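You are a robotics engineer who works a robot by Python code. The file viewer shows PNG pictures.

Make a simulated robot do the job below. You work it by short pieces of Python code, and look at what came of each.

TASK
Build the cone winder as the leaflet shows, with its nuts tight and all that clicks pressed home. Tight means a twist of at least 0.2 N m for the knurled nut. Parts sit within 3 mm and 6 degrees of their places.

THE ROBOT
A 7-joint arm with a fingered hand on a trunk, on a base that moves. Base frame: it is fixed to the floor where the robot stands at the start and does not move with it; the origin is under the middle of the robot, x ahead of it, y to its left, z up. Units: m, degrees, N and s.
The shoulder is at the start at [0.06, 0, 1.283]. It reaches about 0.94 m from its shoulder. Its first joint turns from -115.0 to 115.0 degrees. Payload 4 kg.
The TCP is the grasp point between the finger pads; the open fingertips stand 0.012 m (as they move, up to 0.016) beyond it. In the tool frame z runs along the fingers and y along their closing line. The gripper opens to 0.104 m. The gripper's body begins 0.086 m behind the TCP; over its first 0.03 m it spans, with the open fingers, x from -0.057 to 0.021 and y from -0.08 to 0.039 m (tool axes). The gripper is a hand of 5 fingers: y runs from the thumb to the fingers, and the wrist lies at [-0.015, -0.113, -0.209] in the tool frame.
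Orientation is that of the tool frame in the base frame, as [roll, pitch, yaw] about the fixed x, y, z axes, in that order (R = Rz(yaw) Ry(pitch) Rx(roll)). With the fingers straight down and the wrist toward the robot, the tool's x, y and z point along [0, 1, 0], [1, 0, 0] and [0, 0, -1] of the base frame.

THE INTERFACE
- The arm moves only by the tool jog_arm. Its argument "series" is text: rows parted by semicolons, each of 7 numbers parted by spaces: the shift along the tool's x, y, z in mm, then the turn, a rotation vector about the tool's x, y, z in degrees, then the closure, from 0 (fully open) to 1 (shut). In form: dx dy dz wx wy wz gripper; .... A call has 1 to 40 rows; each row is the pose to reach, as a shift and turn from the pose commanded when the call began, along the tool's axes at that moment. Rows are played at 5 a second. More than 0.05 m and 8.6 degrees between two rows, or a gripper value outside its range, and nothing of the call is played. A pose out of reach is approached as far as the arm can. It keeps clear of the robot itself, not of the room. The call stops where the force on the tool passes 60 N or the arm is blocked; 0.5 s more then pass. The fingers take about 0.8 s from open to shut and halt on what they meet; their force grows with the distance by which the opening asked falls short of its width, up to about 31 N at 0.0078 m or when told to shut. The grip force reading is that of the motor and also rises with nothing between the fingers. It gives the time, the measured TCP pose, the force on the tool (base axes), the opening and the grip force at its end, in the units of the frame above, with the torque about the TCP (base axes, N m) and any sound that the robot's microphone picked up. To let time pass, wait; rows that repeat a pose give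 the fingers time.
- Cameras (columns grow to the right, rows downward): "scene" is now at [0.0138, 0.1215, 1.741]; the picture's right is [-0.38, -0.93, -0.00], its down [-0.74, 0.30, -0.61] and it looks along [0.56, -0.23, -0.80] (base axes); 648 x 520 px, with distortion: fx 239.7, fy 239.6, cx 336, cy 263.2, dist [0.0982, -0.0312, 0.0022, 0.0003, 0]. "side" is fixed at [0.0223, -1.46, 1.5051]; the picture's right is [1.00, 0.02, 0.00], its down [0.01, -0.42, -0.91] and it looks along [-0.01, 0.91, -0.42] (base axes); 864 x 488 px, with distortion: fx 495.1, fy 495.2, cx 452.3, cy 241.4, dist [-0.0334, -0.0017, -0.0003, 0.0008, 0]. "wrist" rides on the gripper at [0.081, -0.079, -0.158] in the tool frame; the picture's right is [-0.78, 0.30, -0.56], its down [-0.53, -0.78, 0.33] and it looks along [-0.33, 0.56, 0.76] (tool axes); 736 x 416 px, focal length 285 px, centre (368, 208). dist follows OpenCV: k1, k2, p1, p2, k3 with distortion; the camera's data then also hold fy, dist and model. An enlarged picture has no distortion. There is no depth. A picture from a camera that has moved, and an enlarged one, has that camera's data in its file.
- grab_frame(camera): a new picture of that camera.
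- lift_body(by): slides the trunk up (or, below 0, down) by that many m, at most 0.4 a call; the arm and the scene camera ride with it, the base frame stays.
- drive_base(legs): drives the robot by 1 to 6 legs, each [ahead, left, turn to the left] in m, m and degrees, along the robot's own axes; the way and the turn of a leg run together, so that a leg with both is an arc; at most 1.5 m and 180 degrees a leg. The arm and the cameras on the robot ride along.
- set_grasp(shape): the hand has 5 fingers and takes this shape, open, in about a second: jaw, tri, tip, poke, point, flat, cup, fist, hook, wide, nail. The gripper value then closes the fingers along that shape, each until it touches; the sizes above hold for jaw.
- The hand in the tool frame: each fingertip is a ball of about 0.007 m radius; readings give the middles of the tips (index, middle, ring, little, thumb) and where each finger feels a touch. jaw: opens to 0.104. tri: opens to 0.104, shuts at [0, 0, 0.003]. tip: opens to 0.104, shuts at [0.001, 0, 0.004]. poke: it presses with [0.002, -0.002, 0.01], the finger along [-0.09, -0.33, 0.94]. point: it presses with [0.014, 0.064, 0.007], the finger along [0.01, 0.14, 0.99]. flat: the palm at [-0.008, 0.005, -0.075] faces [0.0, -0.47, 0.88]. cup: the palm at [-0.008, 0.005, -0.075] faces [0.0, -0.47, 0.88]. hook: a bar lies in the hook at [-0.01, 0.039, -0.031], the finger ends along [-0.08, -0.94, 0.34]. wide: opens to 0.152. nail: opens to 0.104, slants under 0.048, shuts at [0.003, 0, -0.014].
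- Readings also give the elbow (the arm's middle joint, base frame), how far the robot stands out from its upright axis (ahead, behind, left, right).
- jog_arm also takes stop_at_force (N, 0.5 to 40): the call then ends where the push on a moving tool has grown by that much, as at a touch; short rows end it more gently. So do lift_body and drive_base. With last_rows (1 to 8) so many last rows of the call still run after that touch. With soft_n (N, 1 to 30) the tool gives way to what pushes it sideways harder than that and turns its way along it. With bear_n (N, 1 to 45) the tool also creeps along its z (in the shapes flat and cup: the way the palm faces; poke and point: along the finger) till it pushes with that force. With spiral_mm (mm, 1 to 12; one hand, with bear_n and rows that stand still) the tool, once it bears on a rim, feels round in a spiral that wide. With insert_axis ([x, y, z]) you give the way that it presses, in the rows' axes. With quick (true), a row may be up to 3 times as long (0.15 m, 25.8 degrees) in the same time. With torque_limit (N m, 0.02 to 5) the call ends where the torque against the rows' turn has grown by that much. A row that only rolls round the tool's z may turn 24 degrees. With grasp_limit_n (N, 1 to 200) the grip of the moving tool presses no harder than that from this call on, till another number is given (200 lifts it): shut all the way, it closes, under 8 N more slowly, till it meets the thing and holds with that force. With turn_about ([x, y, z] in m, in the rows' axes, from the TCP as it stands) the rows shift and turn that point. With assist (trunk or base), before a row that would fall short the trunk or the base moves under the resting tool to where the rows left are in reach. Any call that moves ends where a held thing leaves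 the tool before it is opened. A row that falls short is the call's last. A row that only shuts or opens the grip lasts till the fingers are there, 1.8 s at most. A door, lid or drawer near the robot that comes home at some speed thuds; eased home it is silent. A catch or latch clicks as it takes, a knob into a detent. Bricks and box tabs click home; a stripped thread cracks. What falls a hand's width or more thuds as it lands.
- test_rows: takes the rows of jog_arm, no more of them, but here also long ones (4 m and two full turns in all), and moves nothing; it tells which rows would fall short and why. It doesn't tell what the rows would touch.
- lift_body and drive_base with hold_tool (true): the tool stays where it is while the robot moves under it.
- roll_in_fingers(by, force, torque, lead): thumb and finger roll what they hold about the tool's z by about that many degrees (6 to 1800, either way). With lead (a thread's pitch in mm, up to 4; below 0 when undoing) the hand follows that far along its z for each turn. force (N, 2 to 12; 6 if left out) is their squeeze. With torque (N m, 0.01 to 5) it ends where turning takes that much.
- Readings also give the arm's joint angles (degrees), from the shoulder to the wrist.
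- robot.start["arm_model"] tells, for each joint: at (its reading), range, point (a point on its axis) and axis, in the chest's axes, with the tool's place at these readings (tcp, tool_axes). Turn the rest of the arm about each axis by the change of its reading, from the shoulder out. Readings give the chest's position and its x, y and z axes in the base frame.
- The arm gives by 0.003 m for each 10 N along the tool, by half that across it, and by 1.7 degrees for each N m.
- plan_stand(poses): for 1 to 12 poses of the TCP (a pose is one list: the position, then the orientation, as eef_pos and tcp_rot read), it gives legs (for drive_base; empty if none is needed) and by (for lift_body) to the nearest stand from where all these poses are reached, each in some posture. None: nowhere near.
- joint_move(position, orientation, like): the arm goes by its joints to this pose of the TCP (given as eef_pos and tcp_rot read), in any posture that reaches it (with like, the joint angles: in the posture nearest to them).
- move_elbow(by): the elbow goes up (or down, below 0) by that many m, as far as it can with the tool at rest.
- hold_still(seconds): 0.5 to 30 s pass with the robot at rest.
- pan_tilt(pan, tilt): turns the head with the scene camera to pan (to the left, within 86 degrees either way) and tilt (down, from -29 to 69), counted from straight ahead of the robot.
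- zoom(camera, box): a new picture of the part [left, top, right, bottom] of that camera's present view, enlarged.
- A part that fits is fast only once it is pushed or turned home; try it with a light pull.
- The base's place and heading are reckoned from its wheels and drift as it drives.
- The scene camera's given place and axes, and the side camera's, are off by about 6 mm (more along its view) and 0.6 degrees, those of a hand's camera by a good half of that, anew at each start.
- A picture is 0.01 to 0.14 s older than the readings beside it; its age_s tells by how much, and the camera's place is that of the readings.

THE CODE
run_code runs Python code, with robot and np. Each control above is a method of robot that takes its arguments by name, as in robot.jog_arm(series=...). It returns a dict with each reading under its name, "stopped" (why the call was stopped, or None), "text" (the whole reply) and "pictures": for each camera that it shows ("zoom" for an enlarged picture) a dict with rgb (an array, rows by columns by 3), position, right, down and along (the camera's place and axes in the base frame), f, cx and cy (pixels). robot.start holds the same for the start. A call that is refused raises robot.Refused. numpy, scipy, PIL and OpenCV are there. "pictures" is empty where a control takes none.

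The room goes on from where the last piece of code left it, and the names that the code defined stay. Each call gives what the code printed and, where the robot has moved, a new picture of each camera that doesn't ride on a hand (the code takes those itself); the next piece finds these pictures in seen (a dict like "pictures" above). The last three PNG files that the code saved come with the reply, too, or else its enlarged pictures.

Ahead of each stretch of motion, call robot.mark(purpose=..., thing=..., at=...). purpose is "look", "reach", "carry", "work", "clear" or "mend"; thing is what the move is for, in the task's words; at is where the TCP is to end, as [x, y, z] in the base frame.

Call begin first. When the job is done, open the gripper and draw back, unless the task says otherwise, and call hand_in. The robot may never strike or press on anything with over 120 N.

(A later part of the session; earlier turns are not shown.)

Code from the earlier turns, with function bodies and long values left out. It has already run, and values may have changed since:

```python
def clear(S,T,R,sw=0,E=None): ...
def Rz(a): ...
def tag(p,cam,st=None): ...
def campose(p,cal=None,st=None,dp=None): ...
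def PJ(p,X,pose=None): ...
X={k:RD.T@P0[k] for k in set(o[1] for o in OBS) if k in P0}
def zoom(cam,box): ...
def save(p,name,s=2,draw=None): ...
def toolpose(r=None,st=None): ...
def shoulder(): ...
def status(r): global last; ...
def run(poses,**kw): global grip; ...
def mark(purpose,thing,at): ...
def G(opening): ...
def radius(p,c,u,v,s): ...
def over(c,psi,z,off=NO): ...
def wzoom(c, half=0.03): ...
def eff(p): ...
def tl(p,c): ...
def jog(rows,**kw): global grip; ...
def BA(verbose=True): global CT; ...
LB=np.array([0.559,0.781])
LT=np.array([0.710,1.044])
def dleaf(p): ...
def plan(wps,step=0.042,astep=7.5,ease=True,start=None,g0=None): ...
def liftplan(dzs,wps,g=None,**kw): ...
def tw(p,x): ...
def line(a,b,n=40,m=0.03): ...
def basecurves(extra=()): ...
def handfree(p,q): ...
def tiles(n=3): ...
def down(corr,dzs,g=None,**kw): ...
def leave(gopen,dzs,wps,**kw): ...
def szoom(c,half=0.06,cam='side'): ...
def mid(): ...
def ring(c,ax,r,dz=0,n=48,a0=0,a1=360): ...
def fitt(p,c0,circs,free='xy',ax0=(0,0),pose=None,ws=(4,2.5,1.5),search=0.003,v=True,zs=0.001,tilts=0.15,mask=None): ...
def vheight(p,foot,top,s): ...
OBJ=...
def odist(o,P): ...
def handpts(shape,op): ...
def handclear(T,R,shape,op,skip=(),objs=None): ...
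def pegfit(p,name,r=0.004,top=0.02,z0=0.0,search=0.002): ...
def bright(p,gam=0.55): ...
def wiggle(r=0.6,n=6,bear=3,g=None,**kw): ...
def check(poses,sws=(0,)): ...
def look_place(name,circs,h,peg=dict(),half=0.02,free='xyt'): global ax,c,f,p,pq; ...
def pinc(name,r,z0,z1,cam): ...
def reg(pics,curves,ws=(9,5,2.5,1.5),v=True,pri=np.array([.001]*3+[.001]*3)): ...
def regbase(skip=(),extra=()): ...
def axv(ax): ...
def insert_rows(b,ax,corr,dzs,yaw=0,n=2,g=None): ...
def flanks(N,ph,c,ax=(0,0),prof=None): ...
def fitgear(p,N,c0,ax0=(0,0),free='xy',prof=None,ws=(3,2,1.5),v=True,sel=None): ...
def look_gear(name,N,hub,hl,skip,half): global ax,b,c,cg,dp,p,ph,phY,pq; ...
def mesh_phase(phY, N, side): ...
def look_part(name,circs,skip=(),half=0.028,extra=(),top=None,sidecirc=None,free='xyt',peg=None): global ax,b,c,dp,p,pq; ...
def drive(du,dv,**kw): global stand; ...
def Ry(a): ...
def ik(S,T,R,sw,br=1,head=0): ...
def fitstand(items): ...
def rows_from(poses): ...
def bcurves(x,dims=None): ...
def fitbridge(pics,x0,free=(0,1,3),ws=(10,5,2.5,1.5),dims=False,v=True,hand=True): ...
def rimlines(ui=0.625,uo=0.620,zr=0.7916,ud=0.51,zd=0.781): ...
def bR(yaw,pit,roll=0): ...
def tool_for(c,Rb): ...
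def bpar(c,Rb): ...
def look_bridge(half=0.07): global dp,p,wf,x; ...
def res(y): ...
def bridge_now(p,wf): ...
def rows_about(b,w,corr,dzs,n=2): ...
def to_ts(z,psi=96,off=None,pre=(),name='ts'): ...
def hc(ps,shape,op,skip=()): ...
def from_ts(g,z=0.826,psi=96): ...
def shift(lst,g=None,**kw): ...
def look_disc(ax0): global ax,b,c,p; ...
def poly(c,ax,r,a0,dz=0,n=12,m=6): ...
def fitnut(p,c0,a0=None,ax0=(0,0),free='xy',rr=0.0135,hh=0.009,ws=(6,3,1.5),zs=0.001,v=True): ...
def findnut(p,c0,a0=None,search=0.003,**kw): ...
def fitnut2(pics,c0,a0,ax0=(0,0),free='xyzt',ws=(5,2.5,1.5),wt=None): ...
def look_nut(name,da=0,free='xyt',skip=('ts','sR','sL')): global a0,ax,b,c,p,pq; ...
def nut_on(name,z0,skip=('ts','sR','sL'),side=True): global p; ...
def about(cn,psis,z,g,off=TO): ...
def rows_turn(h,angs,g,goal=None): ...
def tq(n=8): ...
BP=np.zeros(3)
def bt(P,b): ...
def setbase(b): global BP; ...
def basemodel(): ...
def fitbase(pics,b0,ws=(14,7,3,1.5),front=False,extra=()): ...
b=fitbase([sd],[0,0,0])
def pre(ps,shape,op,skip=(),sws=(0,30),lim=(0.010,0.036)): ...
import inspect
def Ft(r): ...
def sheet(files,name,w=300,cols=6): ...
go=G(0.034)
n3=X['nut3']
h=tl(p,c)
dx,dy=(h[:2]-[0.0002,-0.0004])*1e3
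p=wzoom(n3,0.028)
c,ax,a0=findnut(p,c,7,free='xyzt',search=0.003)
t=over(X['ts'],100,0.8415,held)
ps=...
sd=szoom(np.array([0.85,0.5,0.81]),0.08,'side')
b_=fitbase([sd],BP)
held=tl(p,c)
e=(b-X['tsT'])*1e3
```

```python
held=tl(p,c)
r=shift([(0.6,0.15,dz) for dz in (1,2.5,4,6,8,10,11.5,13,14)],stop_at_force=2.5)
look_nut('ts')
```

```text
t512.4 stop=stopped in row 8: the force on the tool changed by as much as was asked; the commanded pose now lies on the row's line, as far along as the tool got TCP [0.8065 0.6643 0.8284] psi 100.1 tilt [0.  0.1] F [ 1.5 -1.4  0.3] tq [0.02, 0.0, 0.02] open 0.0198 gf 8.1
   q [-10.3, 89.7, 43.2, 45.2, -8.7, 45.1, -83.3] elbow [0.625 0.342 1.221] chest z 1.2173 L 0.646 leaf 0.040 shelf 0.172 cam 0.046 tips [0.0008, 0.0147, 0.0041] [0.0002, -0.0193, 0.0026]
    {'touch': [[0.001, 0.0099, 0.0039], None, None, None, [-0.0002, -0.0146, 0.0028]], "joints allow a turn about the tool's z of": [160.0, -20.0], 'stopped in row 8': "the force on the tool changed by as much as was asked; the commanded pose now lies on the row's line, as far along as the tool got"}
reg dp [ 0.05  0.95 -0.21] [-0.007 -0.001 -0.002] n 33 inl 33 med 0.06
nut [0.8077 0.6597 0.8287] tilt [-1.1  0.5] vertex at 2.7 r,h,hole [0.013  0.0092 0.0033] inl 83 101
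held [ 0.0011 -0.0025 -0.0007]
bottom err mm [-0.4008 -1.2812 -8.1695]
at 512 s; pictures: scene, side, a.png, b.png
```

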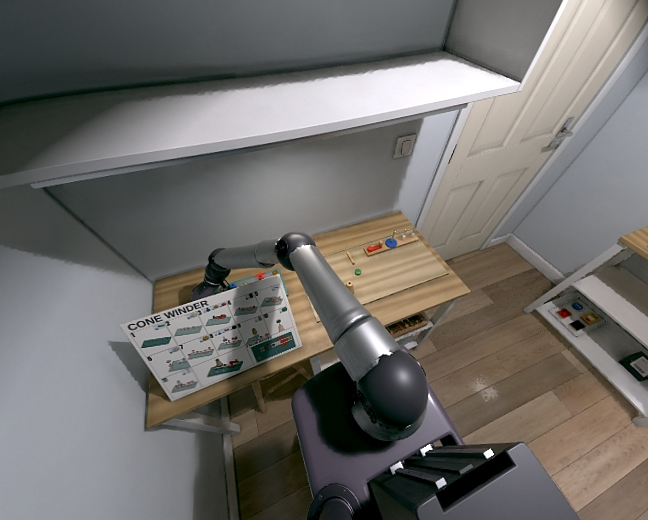

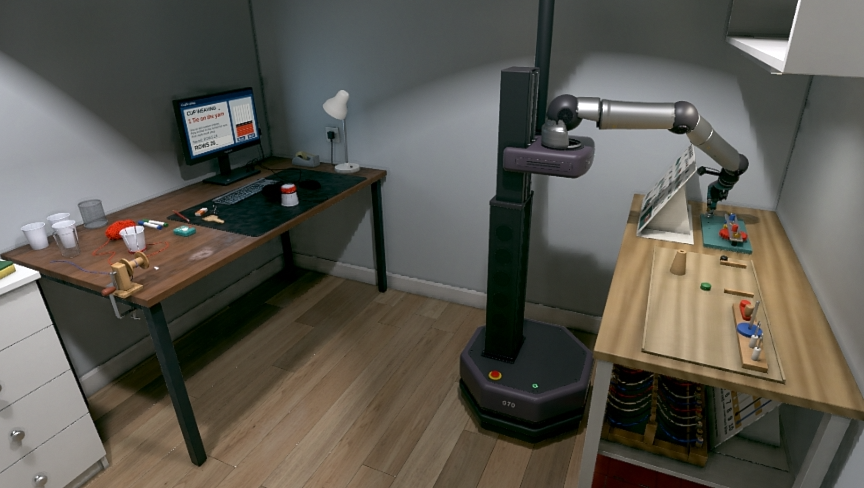

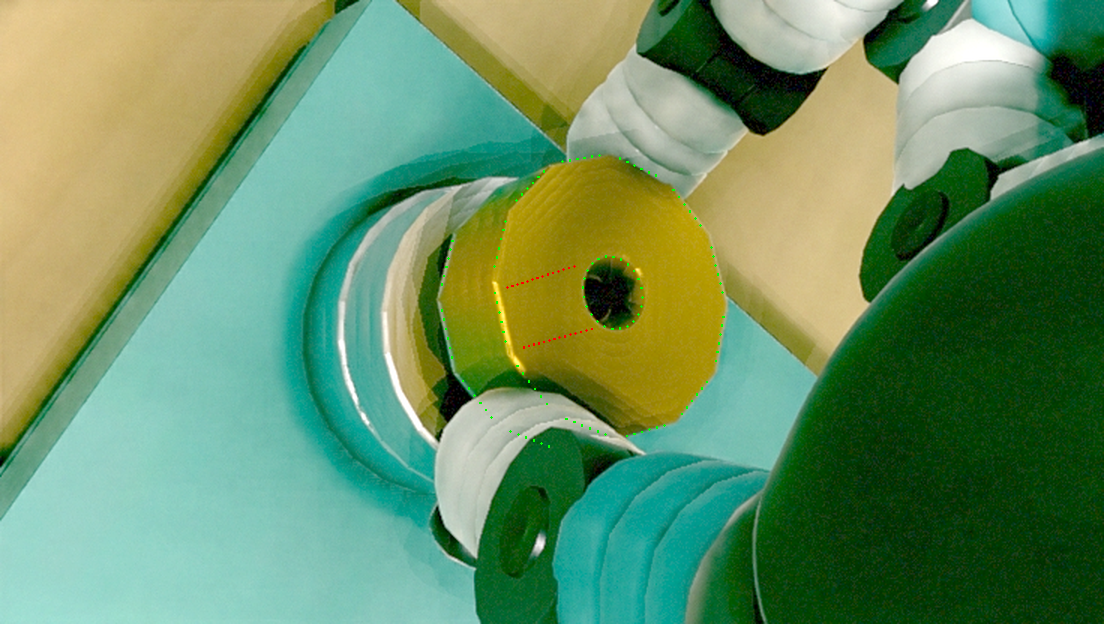

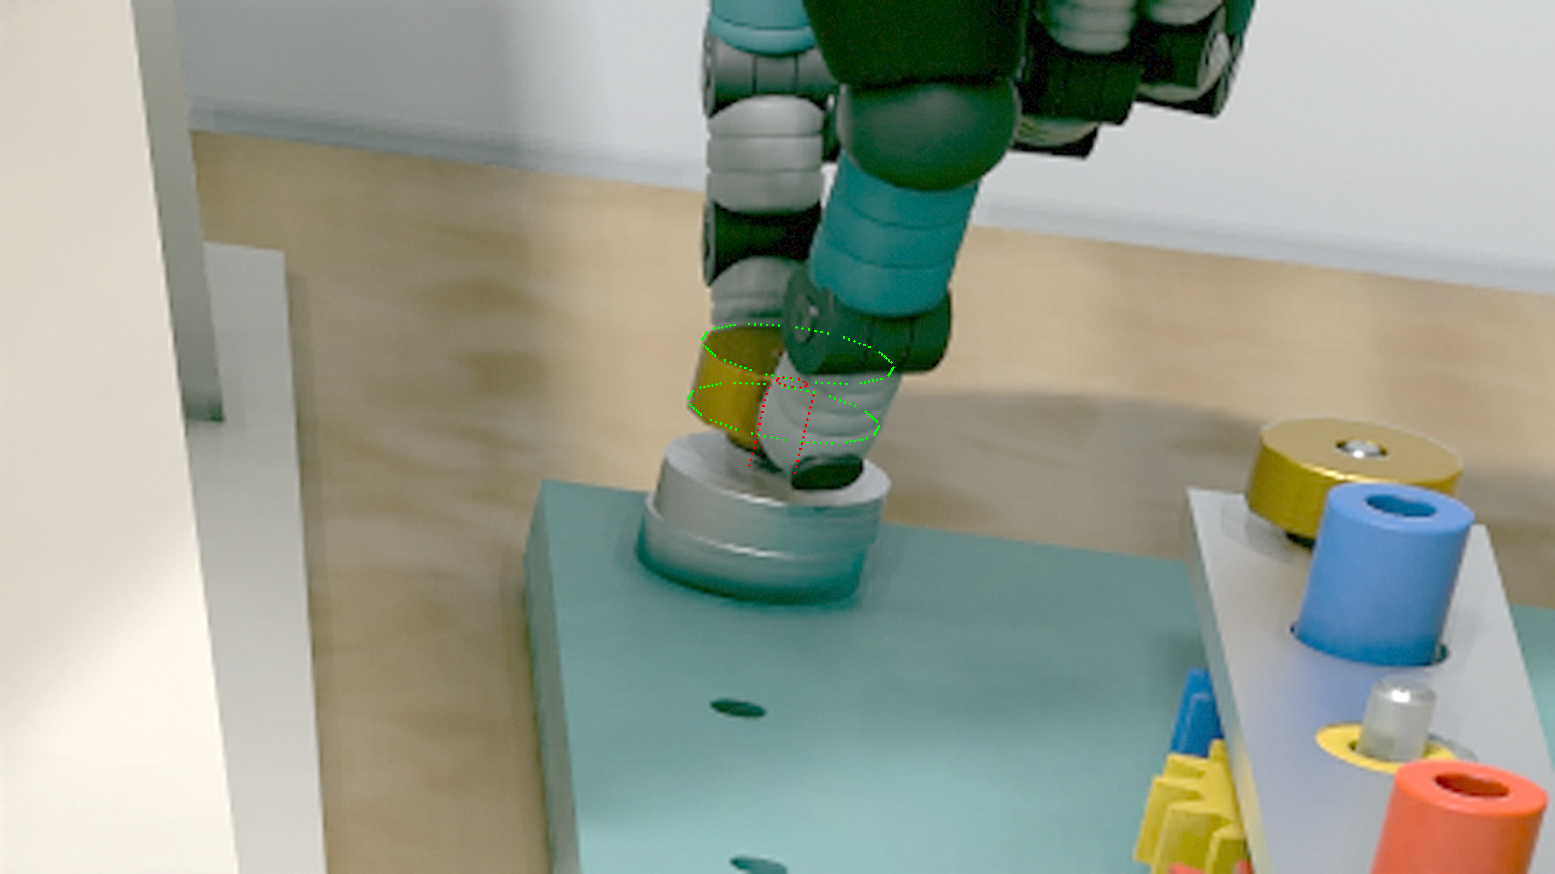

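```python
T,R=toolpose();mark('work','third knurled nut',T-[0,0,0.005])
go=G(0.030)
r=jog([[0.4,-1.0,0.2,0,0,0,go],[0.8,-2.1,0.5,0,0,0,go]])
r=robot.roll_in_fingers(by=1400,force=6,lead=1.2);status(r);print(r['text'][-160:])
c,a0=nut_on('ts',0.8245);h=tl(p,c)
```

```text
t513.3 stop=None TCP [0.8063 0.6642 0.8268] psi 100.1 tilt [0.  0.1] F [0. 0. 0.] tq [0.0, -0.04, -0.02] open 0.0293 gf 0.0
   q [-10.0, 89.6, 43.2, 45.6, -8.7, 45.0, -83.5] elbow [0.629 0.338 1.221] chest z 1.2174 L 0.646 leaf 0.040 shelf 0.171 cam 0.046 tips [0.0007, 0.0207, 0.0041] [0.0008, -0.0237, 0.0028]
    {"joints allow a turn about the tool's z of": [170.0, -20.0]}
t613.2 stop=it turns too hard, or the strokes slip, at about 0.32 N m TCP [0.8076 0.665  0.8231] psi 38.5 tilt [0.1 0.9] F [-0.1  0.1 -0.2] tq [-0.01, 0.0, 0.01] open 0.0295 gf 0.0
   q [-30.1, 73.2, 6.2, 71.7, 11.1, -1.5, -19.4] elbow [0.571 0.446 1.319] chest z 1.2163 L 0.569 leaf -0.028 shelf 0.148 cam 0.005 tips [0.0007, 0.0207, 0.0041] [-0.0007, -0.0216, 0.003]
    {'mean force': [0.43, 0.46, -0.15], 'touch': [None, None, None, None, [-0.0028, -0.015, 0.0023]], 'the forearm leant on something, up to 6 N': '', 'fingers rolled': 1265.0, 'strokes': 31}
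0018], [0.0024, 0.001, 1.0]]
head pan, tilt: [-22.3, 52.6]
fingers rolled: 1265.0
strokes: 31
stopped: it turns too hard, or the strokes slip, at about 0.32 N m
Traceback (most recent call last):
  File "code139", line 4, in nut_on
    dp=regbase(skip);c0=np.r_[X[name][:2],z0];p=wzoom(c0,0.025);p['dp']=dp;pose=campose(p)
  File "code56", line 29, in regbase
    return reg(ts_,basecurves([c_ for k,v in PINS.items() if k not in skip for c_ in pinc(k,*v,cam)]+list(extra)))
  File "code56", line 23, in reg
    s=least_squares(res,dp,x_scale=1e-4,loss='cauchy',f_scale=max(0.6,w_/5));dp=s.x
  File "code56", line 22, in res
    return np.r_[np.concatenate([np.sum((PJ(p,c_,pose)-q)*n,1) for p,c_,q,n in E]),np.tile(x/pri*0.5,9)]
                 ~~~~~~~~~~~~~~^^^^^^^^^^^^^^^^^^^^^^^^^^^^^^^^^^^^^^^^^^^^^^^^^^^
ValueError: need at least one array to concatenate
at 613 s; pictures: scene, side, 1160_zoom.png, 1161_zoom.png, 1162_zoom.png
```

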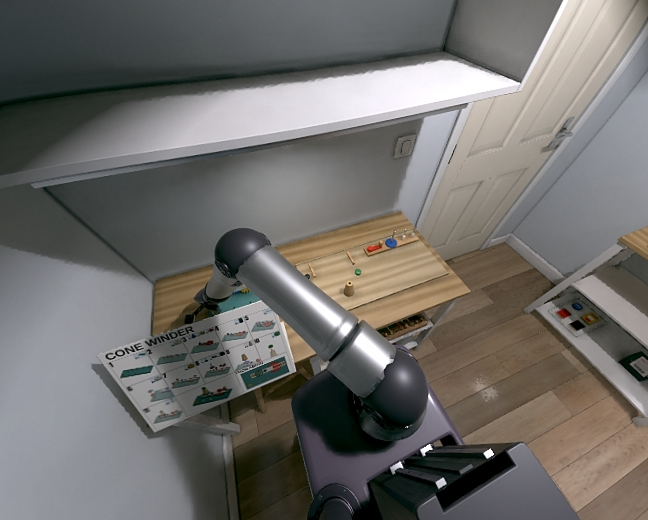

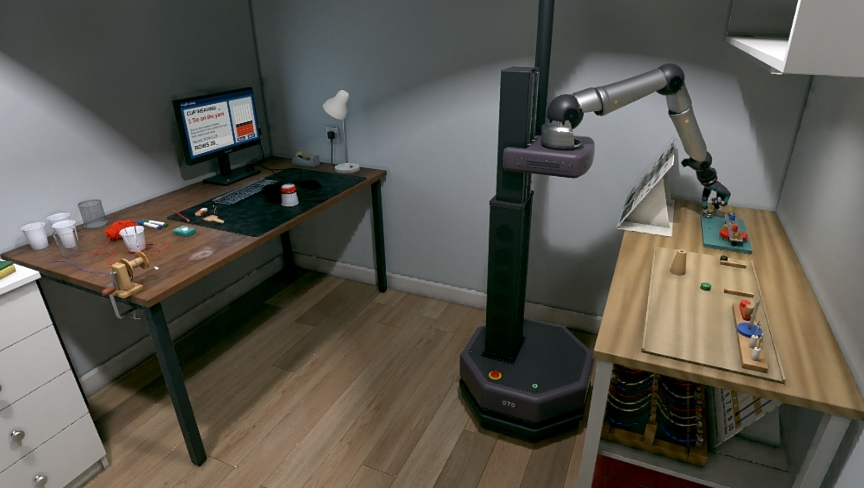

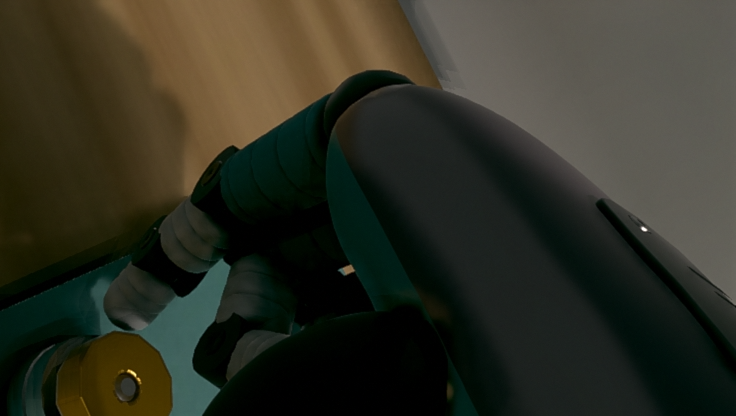

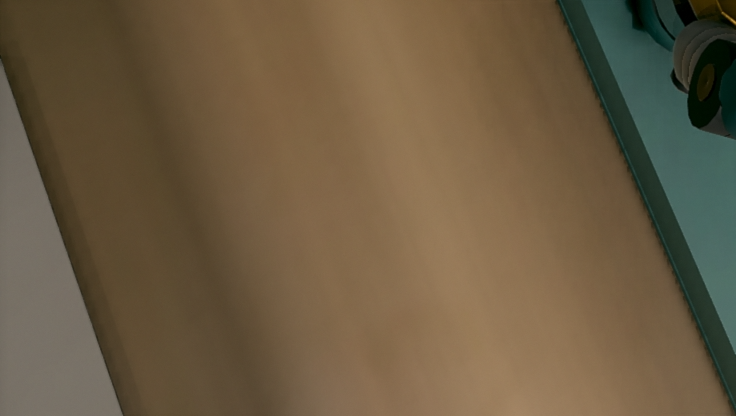

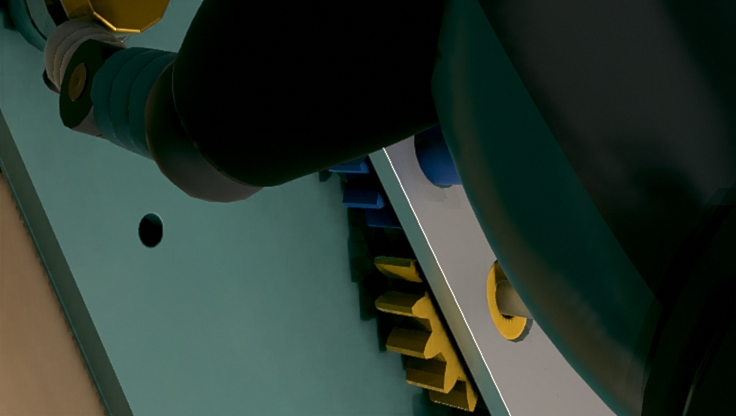

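```python
print(r['text'])
z1=zoom('side',[590,120,780,260]);save(bright(z1),'a',1.5)
z2=zoom('scene',[80,220,330,450]);save(bright(z2),'b',2)
wf=robot.grab_frame(camera='wrist')['pictures']['wrist'];tag(wf,'wrist');save(bright(wf),'c',1.5)
print(LT,LB,[k for k in X])
```

```text
clock: 613.2
eef_pos: [0.9981, 0.3186, 0.8231]
tcp_rot: [-179.9, -0.9, 106.8]
contact_force: [-0.1, 0.1, -0.2]
mean force: [0.43, 0.46, -0.15]
torque: [-0.01, 0.0, 0.01]
opening: 0.0295
gripper_force: 0.0
shape: tip
fingertips: [[0.0007, 0.0207, 0.0041], [-0.0087, -0.0037, -0.0475], [-0.0249, -0.0072, -0.056], [-0.0364, -0.0087, -0.0625], [-0.0007, -0.0216, 0.003]]
touch: [-, -, -, -, [-0.0028, -0.015, 0.0023]]
joint angles: [-30.1, 73.2, 6.2, 71.7, 11.1, -1.5, -19.4]
elbow: [0.6974, 0.2027, 1.3187]
the forearm leant on something, up to 6 N
trunk travel left (down, up): [-0.797, 0.193]
robot x, y, heading: [0.3123, 0.169, -21.5]
stands out: [0.642, 0.276, 0.426, 0.276]
chest position: [0.3145, 0.1771, 1.2163]
chest axes: [[0.9303, -0.3668, -0.0018], [0.3668, 0.9303, -0.0018], [0.0024, 0.001, 1.0]]
head pan, tilt: [-22.3, 52.6]
fingers rolled: 1265.0
strokes: 31
stopped: it turns too hard, or the strokes slip, at about 0.32 N m
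[0.71  1.044] [0.559 0.781] ['g1', 'footBR', 'nut2', 'nut1', 'rackFL', 'baseFR', 'cone', 'spindle', 'rackFR', 'leafTL', 'yellow', 'deskBL', 'red', 'disc2', 'w1', 'w2', 'leafTR', 'nut3', 'leafBR', 'br1', 'brA', 'disc1', 'baseBR', 'brB', 'sp1', 'g2', 'br2', 'br3', 'blue', 'rackBR', 'trayFR', 'w3', 'sp2', 'w3b', 'tsT', 'sLT', 'aBT', 'aYT', 'aRT', 'ts', 'h1', 'h2', 'sL', 'aB', 'aY', 'aR', 'cFL', 'cBL', 'sRT', 'sR', 'w2b']
at 613 s; pictures: a.png, b.png, c.png
```

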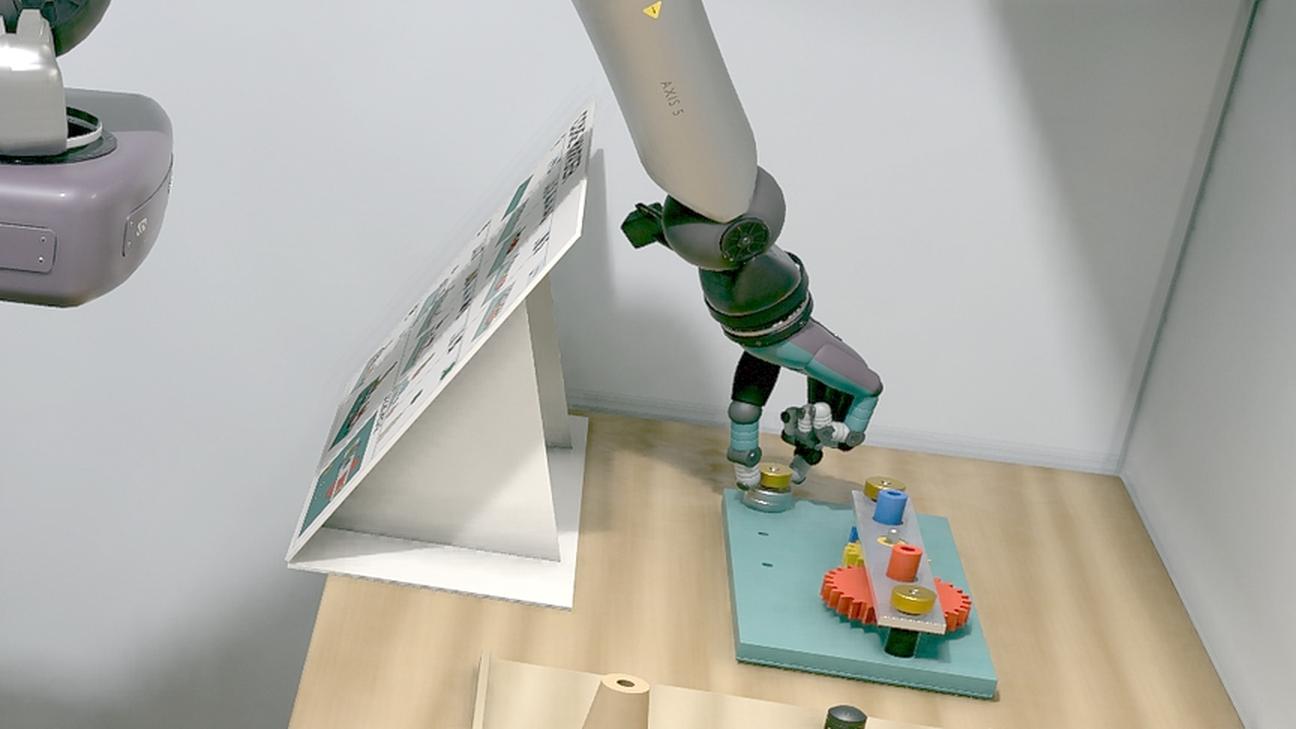

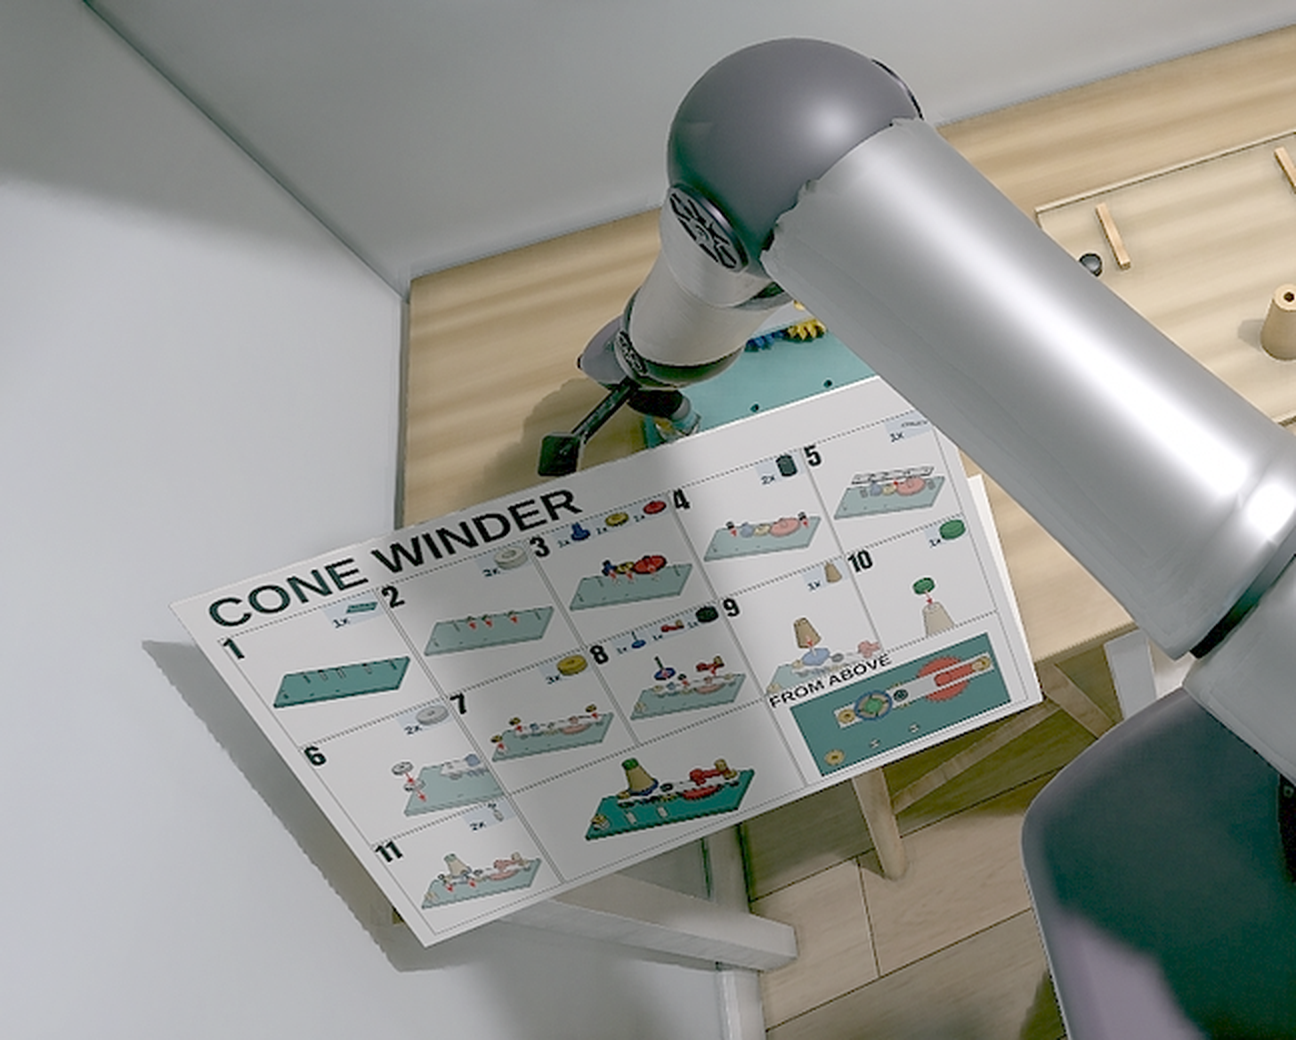

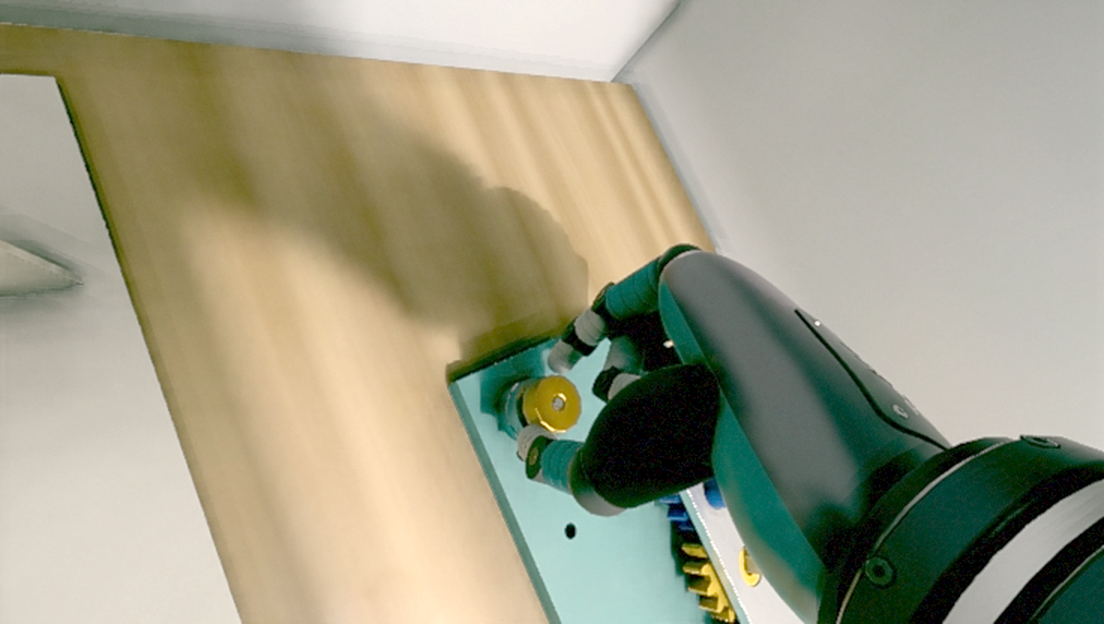

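```python
for k in('leafTL','leafTR','leafBR','footBR','deskBL'):print(k,X[k])
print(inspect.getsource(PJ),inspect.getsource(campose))
def ray(p,q):
    o,Rc=campose(p);d=Rc@np.array([(q[0]-p['cx'])/p['f'],(q[1]-p['cy'])/p['f'],1]);return o,d
def onz(p,q,z):
    o,d=ray(p,q);return o+d*(z-o[2])/d[2]
for n,p_,q,z in (('TR side',z1,(581/1.5,236/1.5),1.043),('TL side',z1,(594/1.5,99/1.5),1.043),('BR side',z1,(286/1.5,561/1.5),0.787),('footBR side',z1,(572/1.5,607/1.5),0.786),('footBL side',z1,(588/1.5,418/1.5),0.786),('footFR',z1,(289/1.5,567/1.5),0.786),
 ('propR back side',z1,(559/1.5,562/1.5),0.786),('propL back side',z1,(571/1.5,448/1.5),0.786),('desk front',z1,(326/1.5,577/1.5),0.7835),('desk front',z1,(290/1.5,727/1.5),0.7835),
 ('TL scene',z2,(171/2,604/2),1.043),('BL scene',z2,(428/2,946/2),0.787),('BR scene',z2,(1042/2,702/2),0.787),('footBR scene',z2,(982/2,476/2),0.786),('top edge',z2,(879/2,376/2),1.043),
 ('footBL wrist',wf,(55/1.5,76/1.5),0.786),('foot edge wrist',wf,(243/1.5,622/1.5),0.786),('propL wrist',wf,(82/1.5,283/1.5),0.786)):
    print(n,np.round(onz(p_,q,z),4))
```

```text
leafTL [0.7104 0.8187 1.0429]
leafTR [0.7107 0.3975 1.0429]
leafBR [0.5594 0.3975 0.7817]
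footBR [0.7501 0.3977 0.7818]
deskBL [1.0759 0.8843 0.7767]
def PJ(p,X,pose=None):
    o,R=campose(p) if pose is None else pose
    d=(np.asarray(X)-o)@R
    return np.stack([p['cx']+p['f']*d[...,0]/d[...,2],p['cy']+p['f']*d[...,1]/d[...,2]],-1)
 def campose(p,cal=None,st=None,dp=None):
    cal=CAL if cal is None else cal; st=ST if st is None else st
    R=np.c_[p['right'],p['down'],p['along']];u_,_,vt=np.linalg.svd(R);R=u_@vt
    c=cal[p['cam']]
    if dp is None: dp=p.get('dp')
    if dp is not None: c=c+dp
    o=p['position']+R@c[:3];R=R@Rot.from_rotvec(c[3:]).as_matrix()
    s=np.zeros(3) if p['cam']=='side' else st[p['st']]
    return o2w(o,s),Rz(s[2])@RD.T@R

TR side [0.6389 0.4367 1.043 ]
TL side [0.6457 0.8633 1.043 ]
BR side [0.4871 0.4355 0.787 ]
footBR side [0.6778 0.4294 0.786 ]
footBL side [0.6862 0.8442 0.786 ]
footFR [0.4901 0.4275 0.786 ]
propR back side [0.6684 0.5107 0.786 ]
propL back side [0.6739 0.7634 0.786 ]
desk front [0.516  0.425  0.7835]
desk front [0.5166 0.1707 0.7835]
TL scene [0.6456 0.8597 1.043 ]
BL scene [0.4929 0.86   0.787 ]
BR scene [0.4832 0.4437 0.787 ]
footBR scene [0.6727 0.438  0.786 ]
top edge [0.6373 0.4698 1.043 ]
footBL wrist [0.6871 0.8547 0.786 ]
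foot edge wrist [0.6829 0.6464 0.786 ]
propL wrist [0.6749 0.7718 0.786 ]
at 613 s; pictures: none, as the robot has not moved
```

```python
LT0,LB0=LT.copy(),LB.copy()
LT=np.array([0.646,1.044]);LB=np.array([0.494,0.781]);LV=[0.436,0.863]
def dleaf(p):
    p=np.atleast_2d(p);q=p[:,[0,2]];e=LT-LB
    s=np.clip((q-LB)@e/(e@e),0,1);d2=np.sum((q-LB-s[:,None]*e)**2,1)
    dv=np.maximum(0,np.maximum(LV[0]-p[:,1],p[:,1]-LV[1]))
    return np.sqrt(d2+dv**2)
T,R=toolpose();print(clear(shoulder(),T,R))
sd=szoom(np.array([0.85,0.5,0.81]),0.08,'side');b_=fitbase([sd],BP);print(BP*[1e3,1e3,57.3]);save(bright(sd),'c',1.5,sd['draw'])
p=wzoom(np.r_[X['ts'][:2],0.823],0.025);c,ax,a0=findnut(p,np.r_[X['ts'][:2],0.823],None,free='xyzt',search=0.005);print(tl(p,c));save(bright(p),'a',1.2,p['draw'])
pq=szoom(np.r_[X['ts'][:2],0.815],0.02);save(bright(pq),'b',1.5,[(PJ(pq,cv_),(0,255,0)) for dz in(0,-0.0092) for cv_ in poly(np.r_[X['ts'][:2],0.8229],(0,0),0.013,a0,dz)])
```

```text
(np.float64(0.5688198180185977), np.float64(0.026956922147230104), np.float64(0.15646960670520355), np.float64(0.06021926505747777))
base shift mm [ 0.95 -0.57] turn 0.28 inl 174 179
[ 0.9494 -0.5303  0.284 ]
nut [0.8073 0.6619 0.8232] tilt [-0.3  0.6] vertex at 14.5 r,h,hole [0.013  0.0092 0.0033] inl 86 114
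[-0.002  -0.0022 -0.0021]
at 613 s; pictures: c.png, a.png, b.png
```

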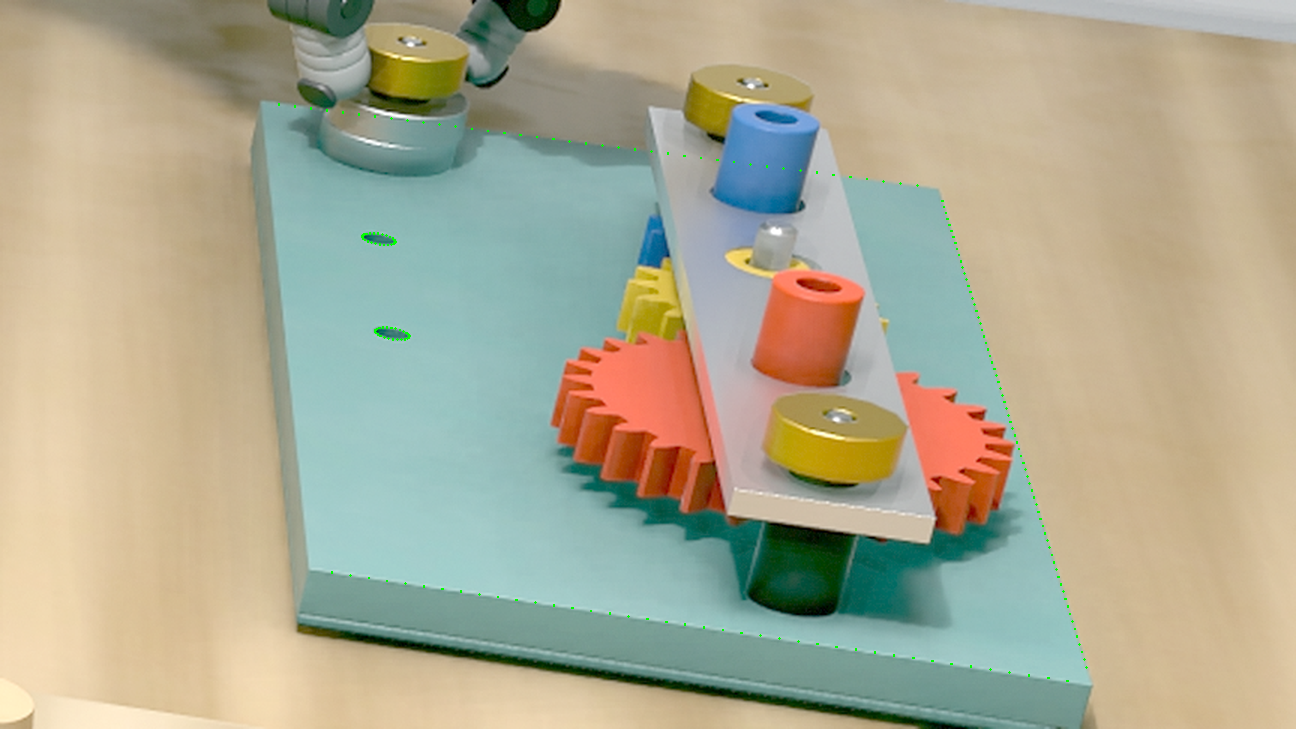

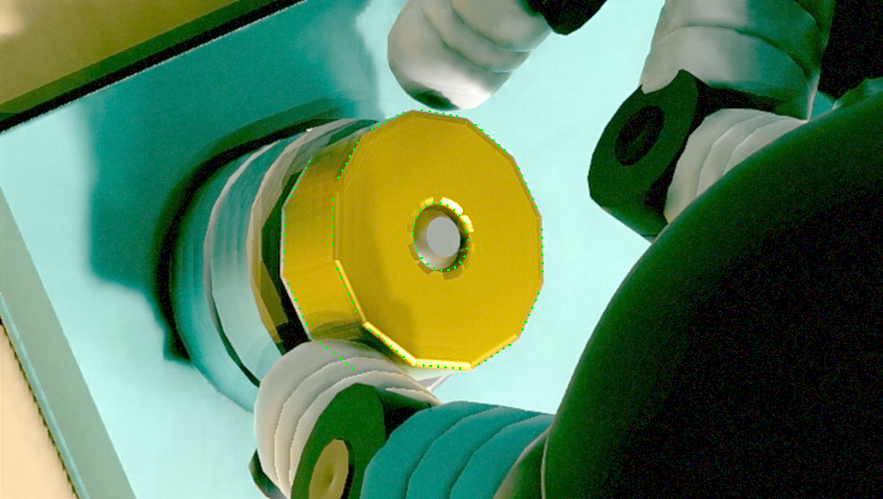

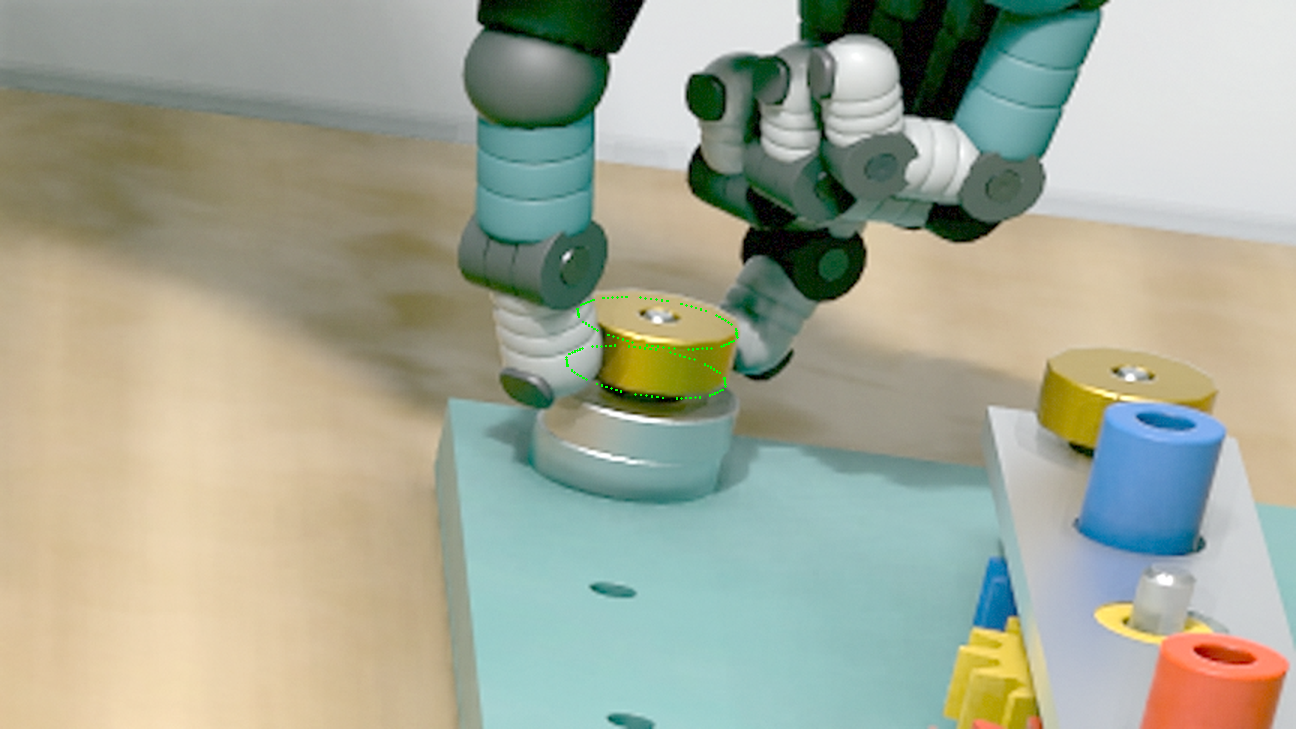

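```python
h=np.array([-0.0026,-0.0017,-0.001]);go=G(0.033);grip=G(0.030)
T,R=toolpose();mark('work','third knurled nut',T)
rows=[]
for a in (-3,-10,-17,-21):
    d=h-Rz(np.radians(a))@np.array([0.0002,-0.0002,h[2]]);rows.append(np.r_[d[:2]*1000,0,0,0,a,go])
r=jog(rows,grasp_limit_n=20)
def nut_ts():
    global p
    p=wzoom(np.r_[X['ts'][:2],0.8236],0.025);T,R=toolpose()
    c,ax,a=findnut(p,T+R@h,None,free='xy',search=0.004);print('in tool',tl(p,c));save(bright(p),'a',1.2,p['draw']);return c,a
h=np.array([0.0002,-0.0002,-0.001]);c,a0=nut_ts();h=tl(p,c)
```

```text
t614.5 stop=None TCP [0.8082 0.662  0.824 ] psi 59.6 tilt [-0.1  0.5] F [0.2 0.2 0.4] tq [-0.01, 0.0, -0.01] open 0.0318 gf 0.1
   q [-13.8, 78.7, 28.1, 67.2, -7.3, 8.2, -39.3] elbow [0.617 0.359 1.286] chest z 1.2163 L 0.584 leaf 0.057 shelf 0.128 cam 0.063 tips [-0.0001, 0.0243, 0.0034] [-0.0006, -0.0254, 0.0032]
    {"joints allow a turn about the tool's z of": [120.0, -60.0]}
nut [0.8061 0.6598 0.825 ] tilt [0. 0.] vertex at 24.4 r,h,hole [0.013  0.0092 0.0033] inl 70 108
in tool [ 0.0023 -0.0019 -0.0029]
at 615 s; pictures: scene, side, a.png
```

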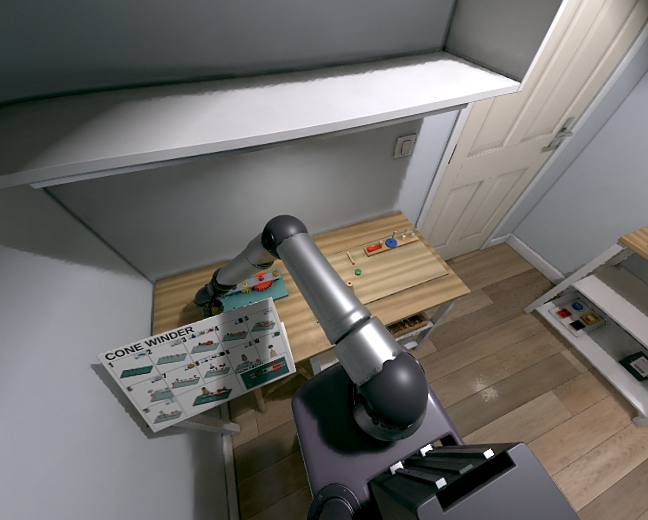

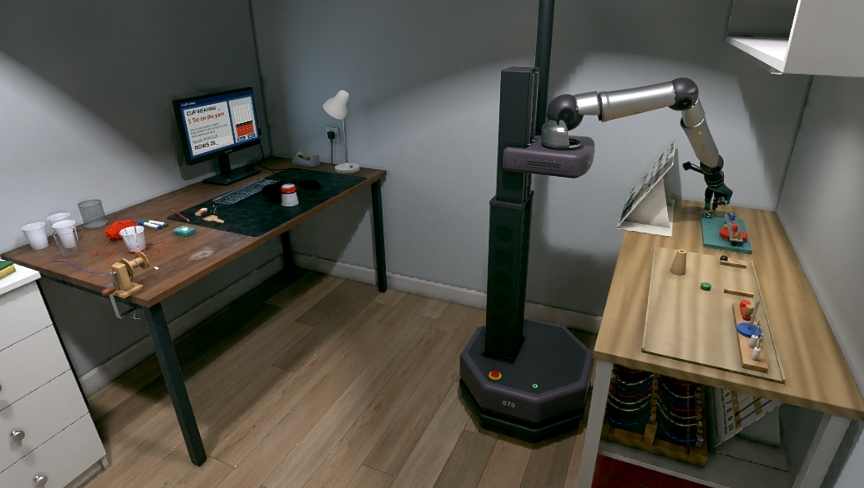

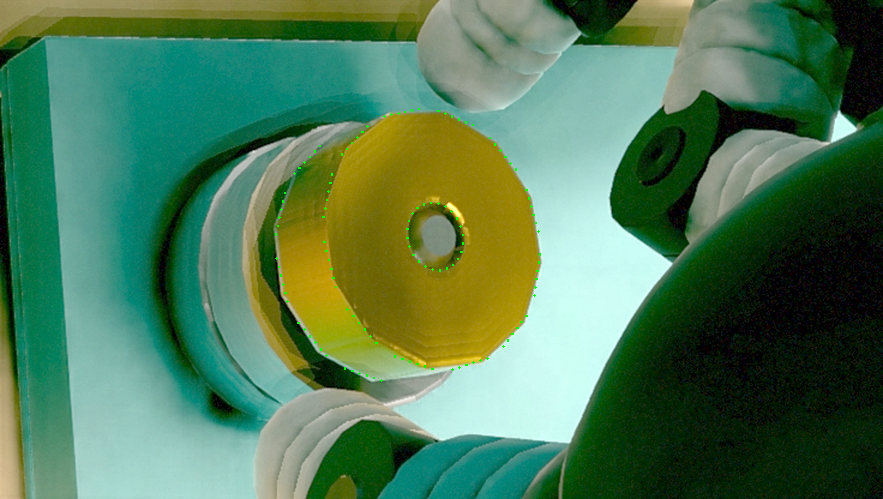

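```python
def nut_ts(a0,hz=-0.001,free='xy'):
    global p
    p=wzoom(np.r_[X['ts'][:2],0.8236],0.025)
    c,ax,a=findnut(p,tw(p,np.array([h[0],h[1],hz])),a0,free=free,search=0.003);print('in tool',tl(p,c));save(bright(p),'a',1.2,p['draw']);return c,a
h=np.array([0.0012,-0.0005,-0.001]);c,a0=nut_ts(14.5,free='xyz');h=tl(p,c)
```

```text
nut [0.8075 0.6601 0.8231] tilt [0. 0.] vertex at 15.4 r,h,hole [0.013  0.0092 0.0033] inl 99 113
in tool [ 0.0013 -0.001  -0.001 ]
at 615 s; pictures: a.png
```

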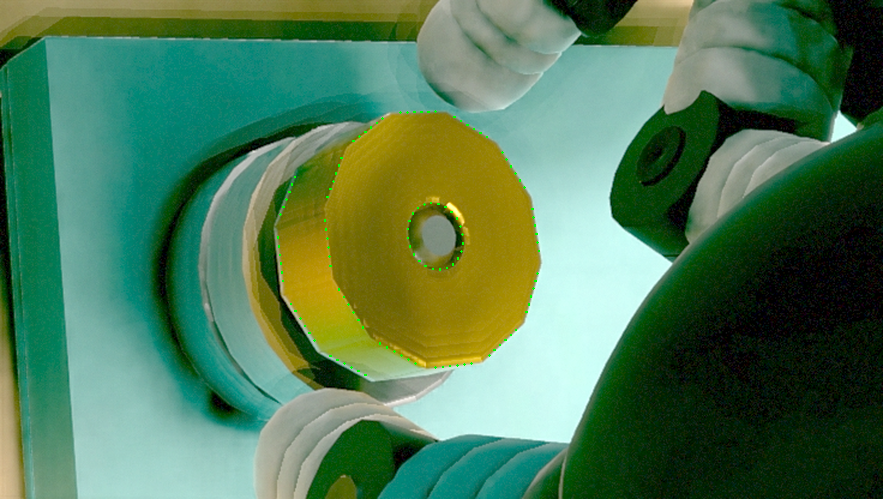

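```python
gq=G(0.016)
r=jog([[1.0,-0.6,-0.4,0,0,0,go],[1.0,-0.6,-0.4,0,0,0,gq],[1.0,-0.6,-0.4,0,0,0,gq]],grasp_limit_n=22);print(Ft(r))
h=np.array([0.0003,-0.0004,-0.0006]);c,a0=nut_ts(15.4,-0.0006);h=tl(p,c)
if r['stopped'] is None:
    g2=G(0.0128)
    rows=rows_turn(h,[4,8,12,16,20],gq)
    for k in (2,3,4): rows[k][6]=g2
    r=jog(rows,torque_limit=0.24);print(Ft(r))
    c,a0=nut_ts(15.4,-0.0006);h=tl(p,c)
```

```text
t616.3 stop=None TCP [0.8084 0.6606 0.8234] psi 59.5 tilt [-0.2  0.5] F [-0.5 -1.2 -0.5] tq [0.02, 0.02, -0.14] open 0.0227 gf 21.4
   q [-13.7, 78.6, 28.0, 67.4, -7.3, 8.0, -39.3] elbow [0.615 0.36  1.289] chest z 1.2173 L 0.584 leaf 0.057 shelf 0.128 cam 0.063 tips [0.0074, 0.0147, 0.0041] [0.0004, -0.017, 0.0018]
    {'mean force': [-0.27, -0.36, -0.16], 'touch': [[0.0067, 0.011, 0.0038], None, None, None, [0.0009, -0.0125, 0.0035]], "joints allow a turn about the tool's z of": [130.0, -60.0]}
[-0.1 -0.4  0.2]
nut [0.8084 0.6617 0.822 ] tilt [0. 0.] vertex at 15.6 r,h,hole [0.013  0.0092 0.0033] inl 86 112
in tool [ 0.0012  0.0006 -0.0006]
t618.3 stop=stopped in row 5: the torque grew by the amount asked; the commanded pose is now the measured one TCP [0.8066 0.6628 0.8225] psi 44.9 tilt [0.1 0.9] F [-0.4 -0.3 -0.2] tq [0.04, -0.02, 0.31] open 0.0189 gf 22.2
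   q [-24.1, 74.1, 13.7, 71.4, 3.4, -0.1, -24.1] elbow [0.588 0.415 1.312] chest z 1.2173 L 0.571 leaf 0.036 shelf 0.136 cam 0.059 tips [0.0009, 0.0158, 0.004] [-0.0018, -0.0171, 0.0024]
    {'touch': [[-0.0002, 0.0124, 0.0027], None, None, None, [-0.0013, -0.0129, 0.0022]], "joints allow a turn about the tool's z of": [110.0, -80.0], 'stopped in row 5': 'the torque grew by the amount asked; the commanded pose is now the measured one'}
[ 0.1 -0.5  0.2]
nut [0.8083 0.6603 0.8235] tilt [0. 0.] vertex at 11.2 r,h,hole [0.013  0.0092 0.0033] inl 86 112
in tool [-0.0016  0.0007 -0.0006]
at 618 s; pictures: scene, side, a.png
```

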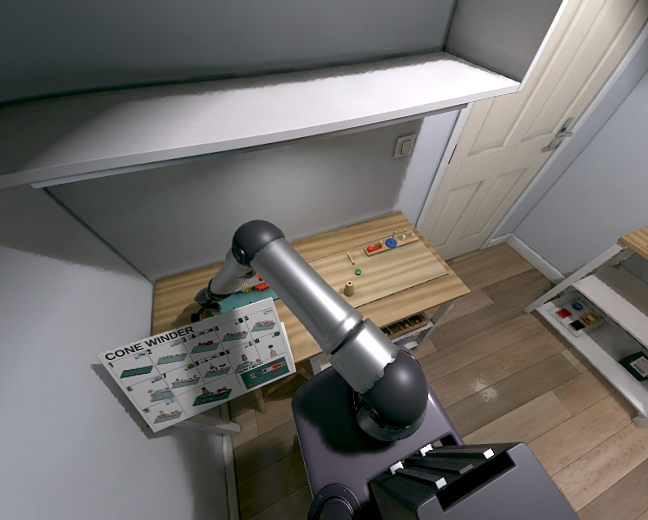

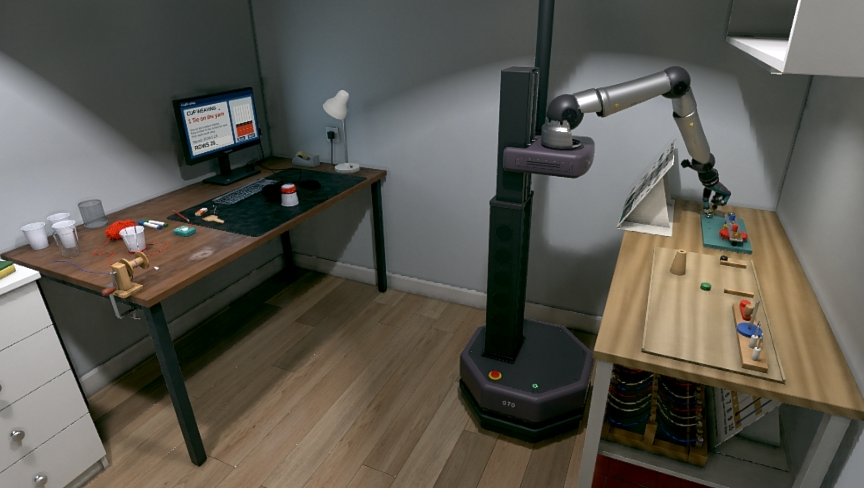

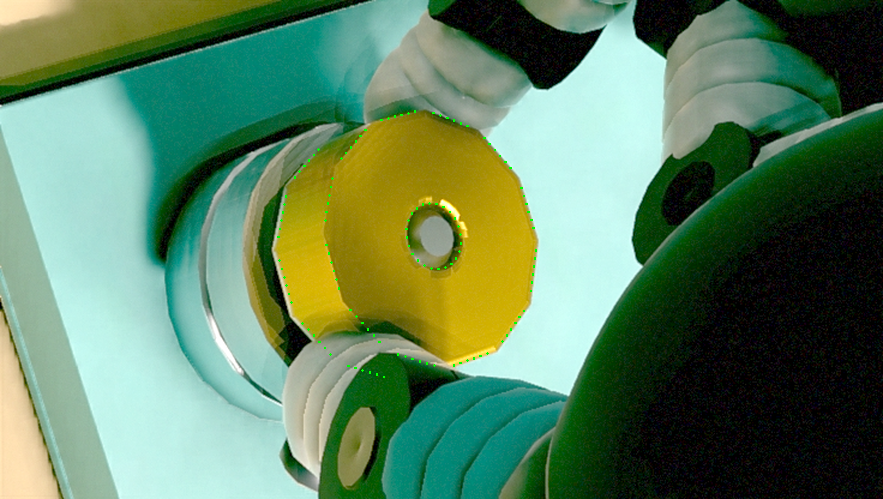

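```python
z2=zoom('scene',[190,325,290,405]);save(bright(z2),'a',2.4)
z3=szoom(np.array([0.859,-0.12,0.835]),0.055);save(bright(z3),'b',1.8)
z4=szoom(np.array([0.859,-0.14,0.82]),0.15,'scene');save(bright(z4),'c',1.8)
```

```text
at 618 s; pictures: a.png, b.png, c.png
```

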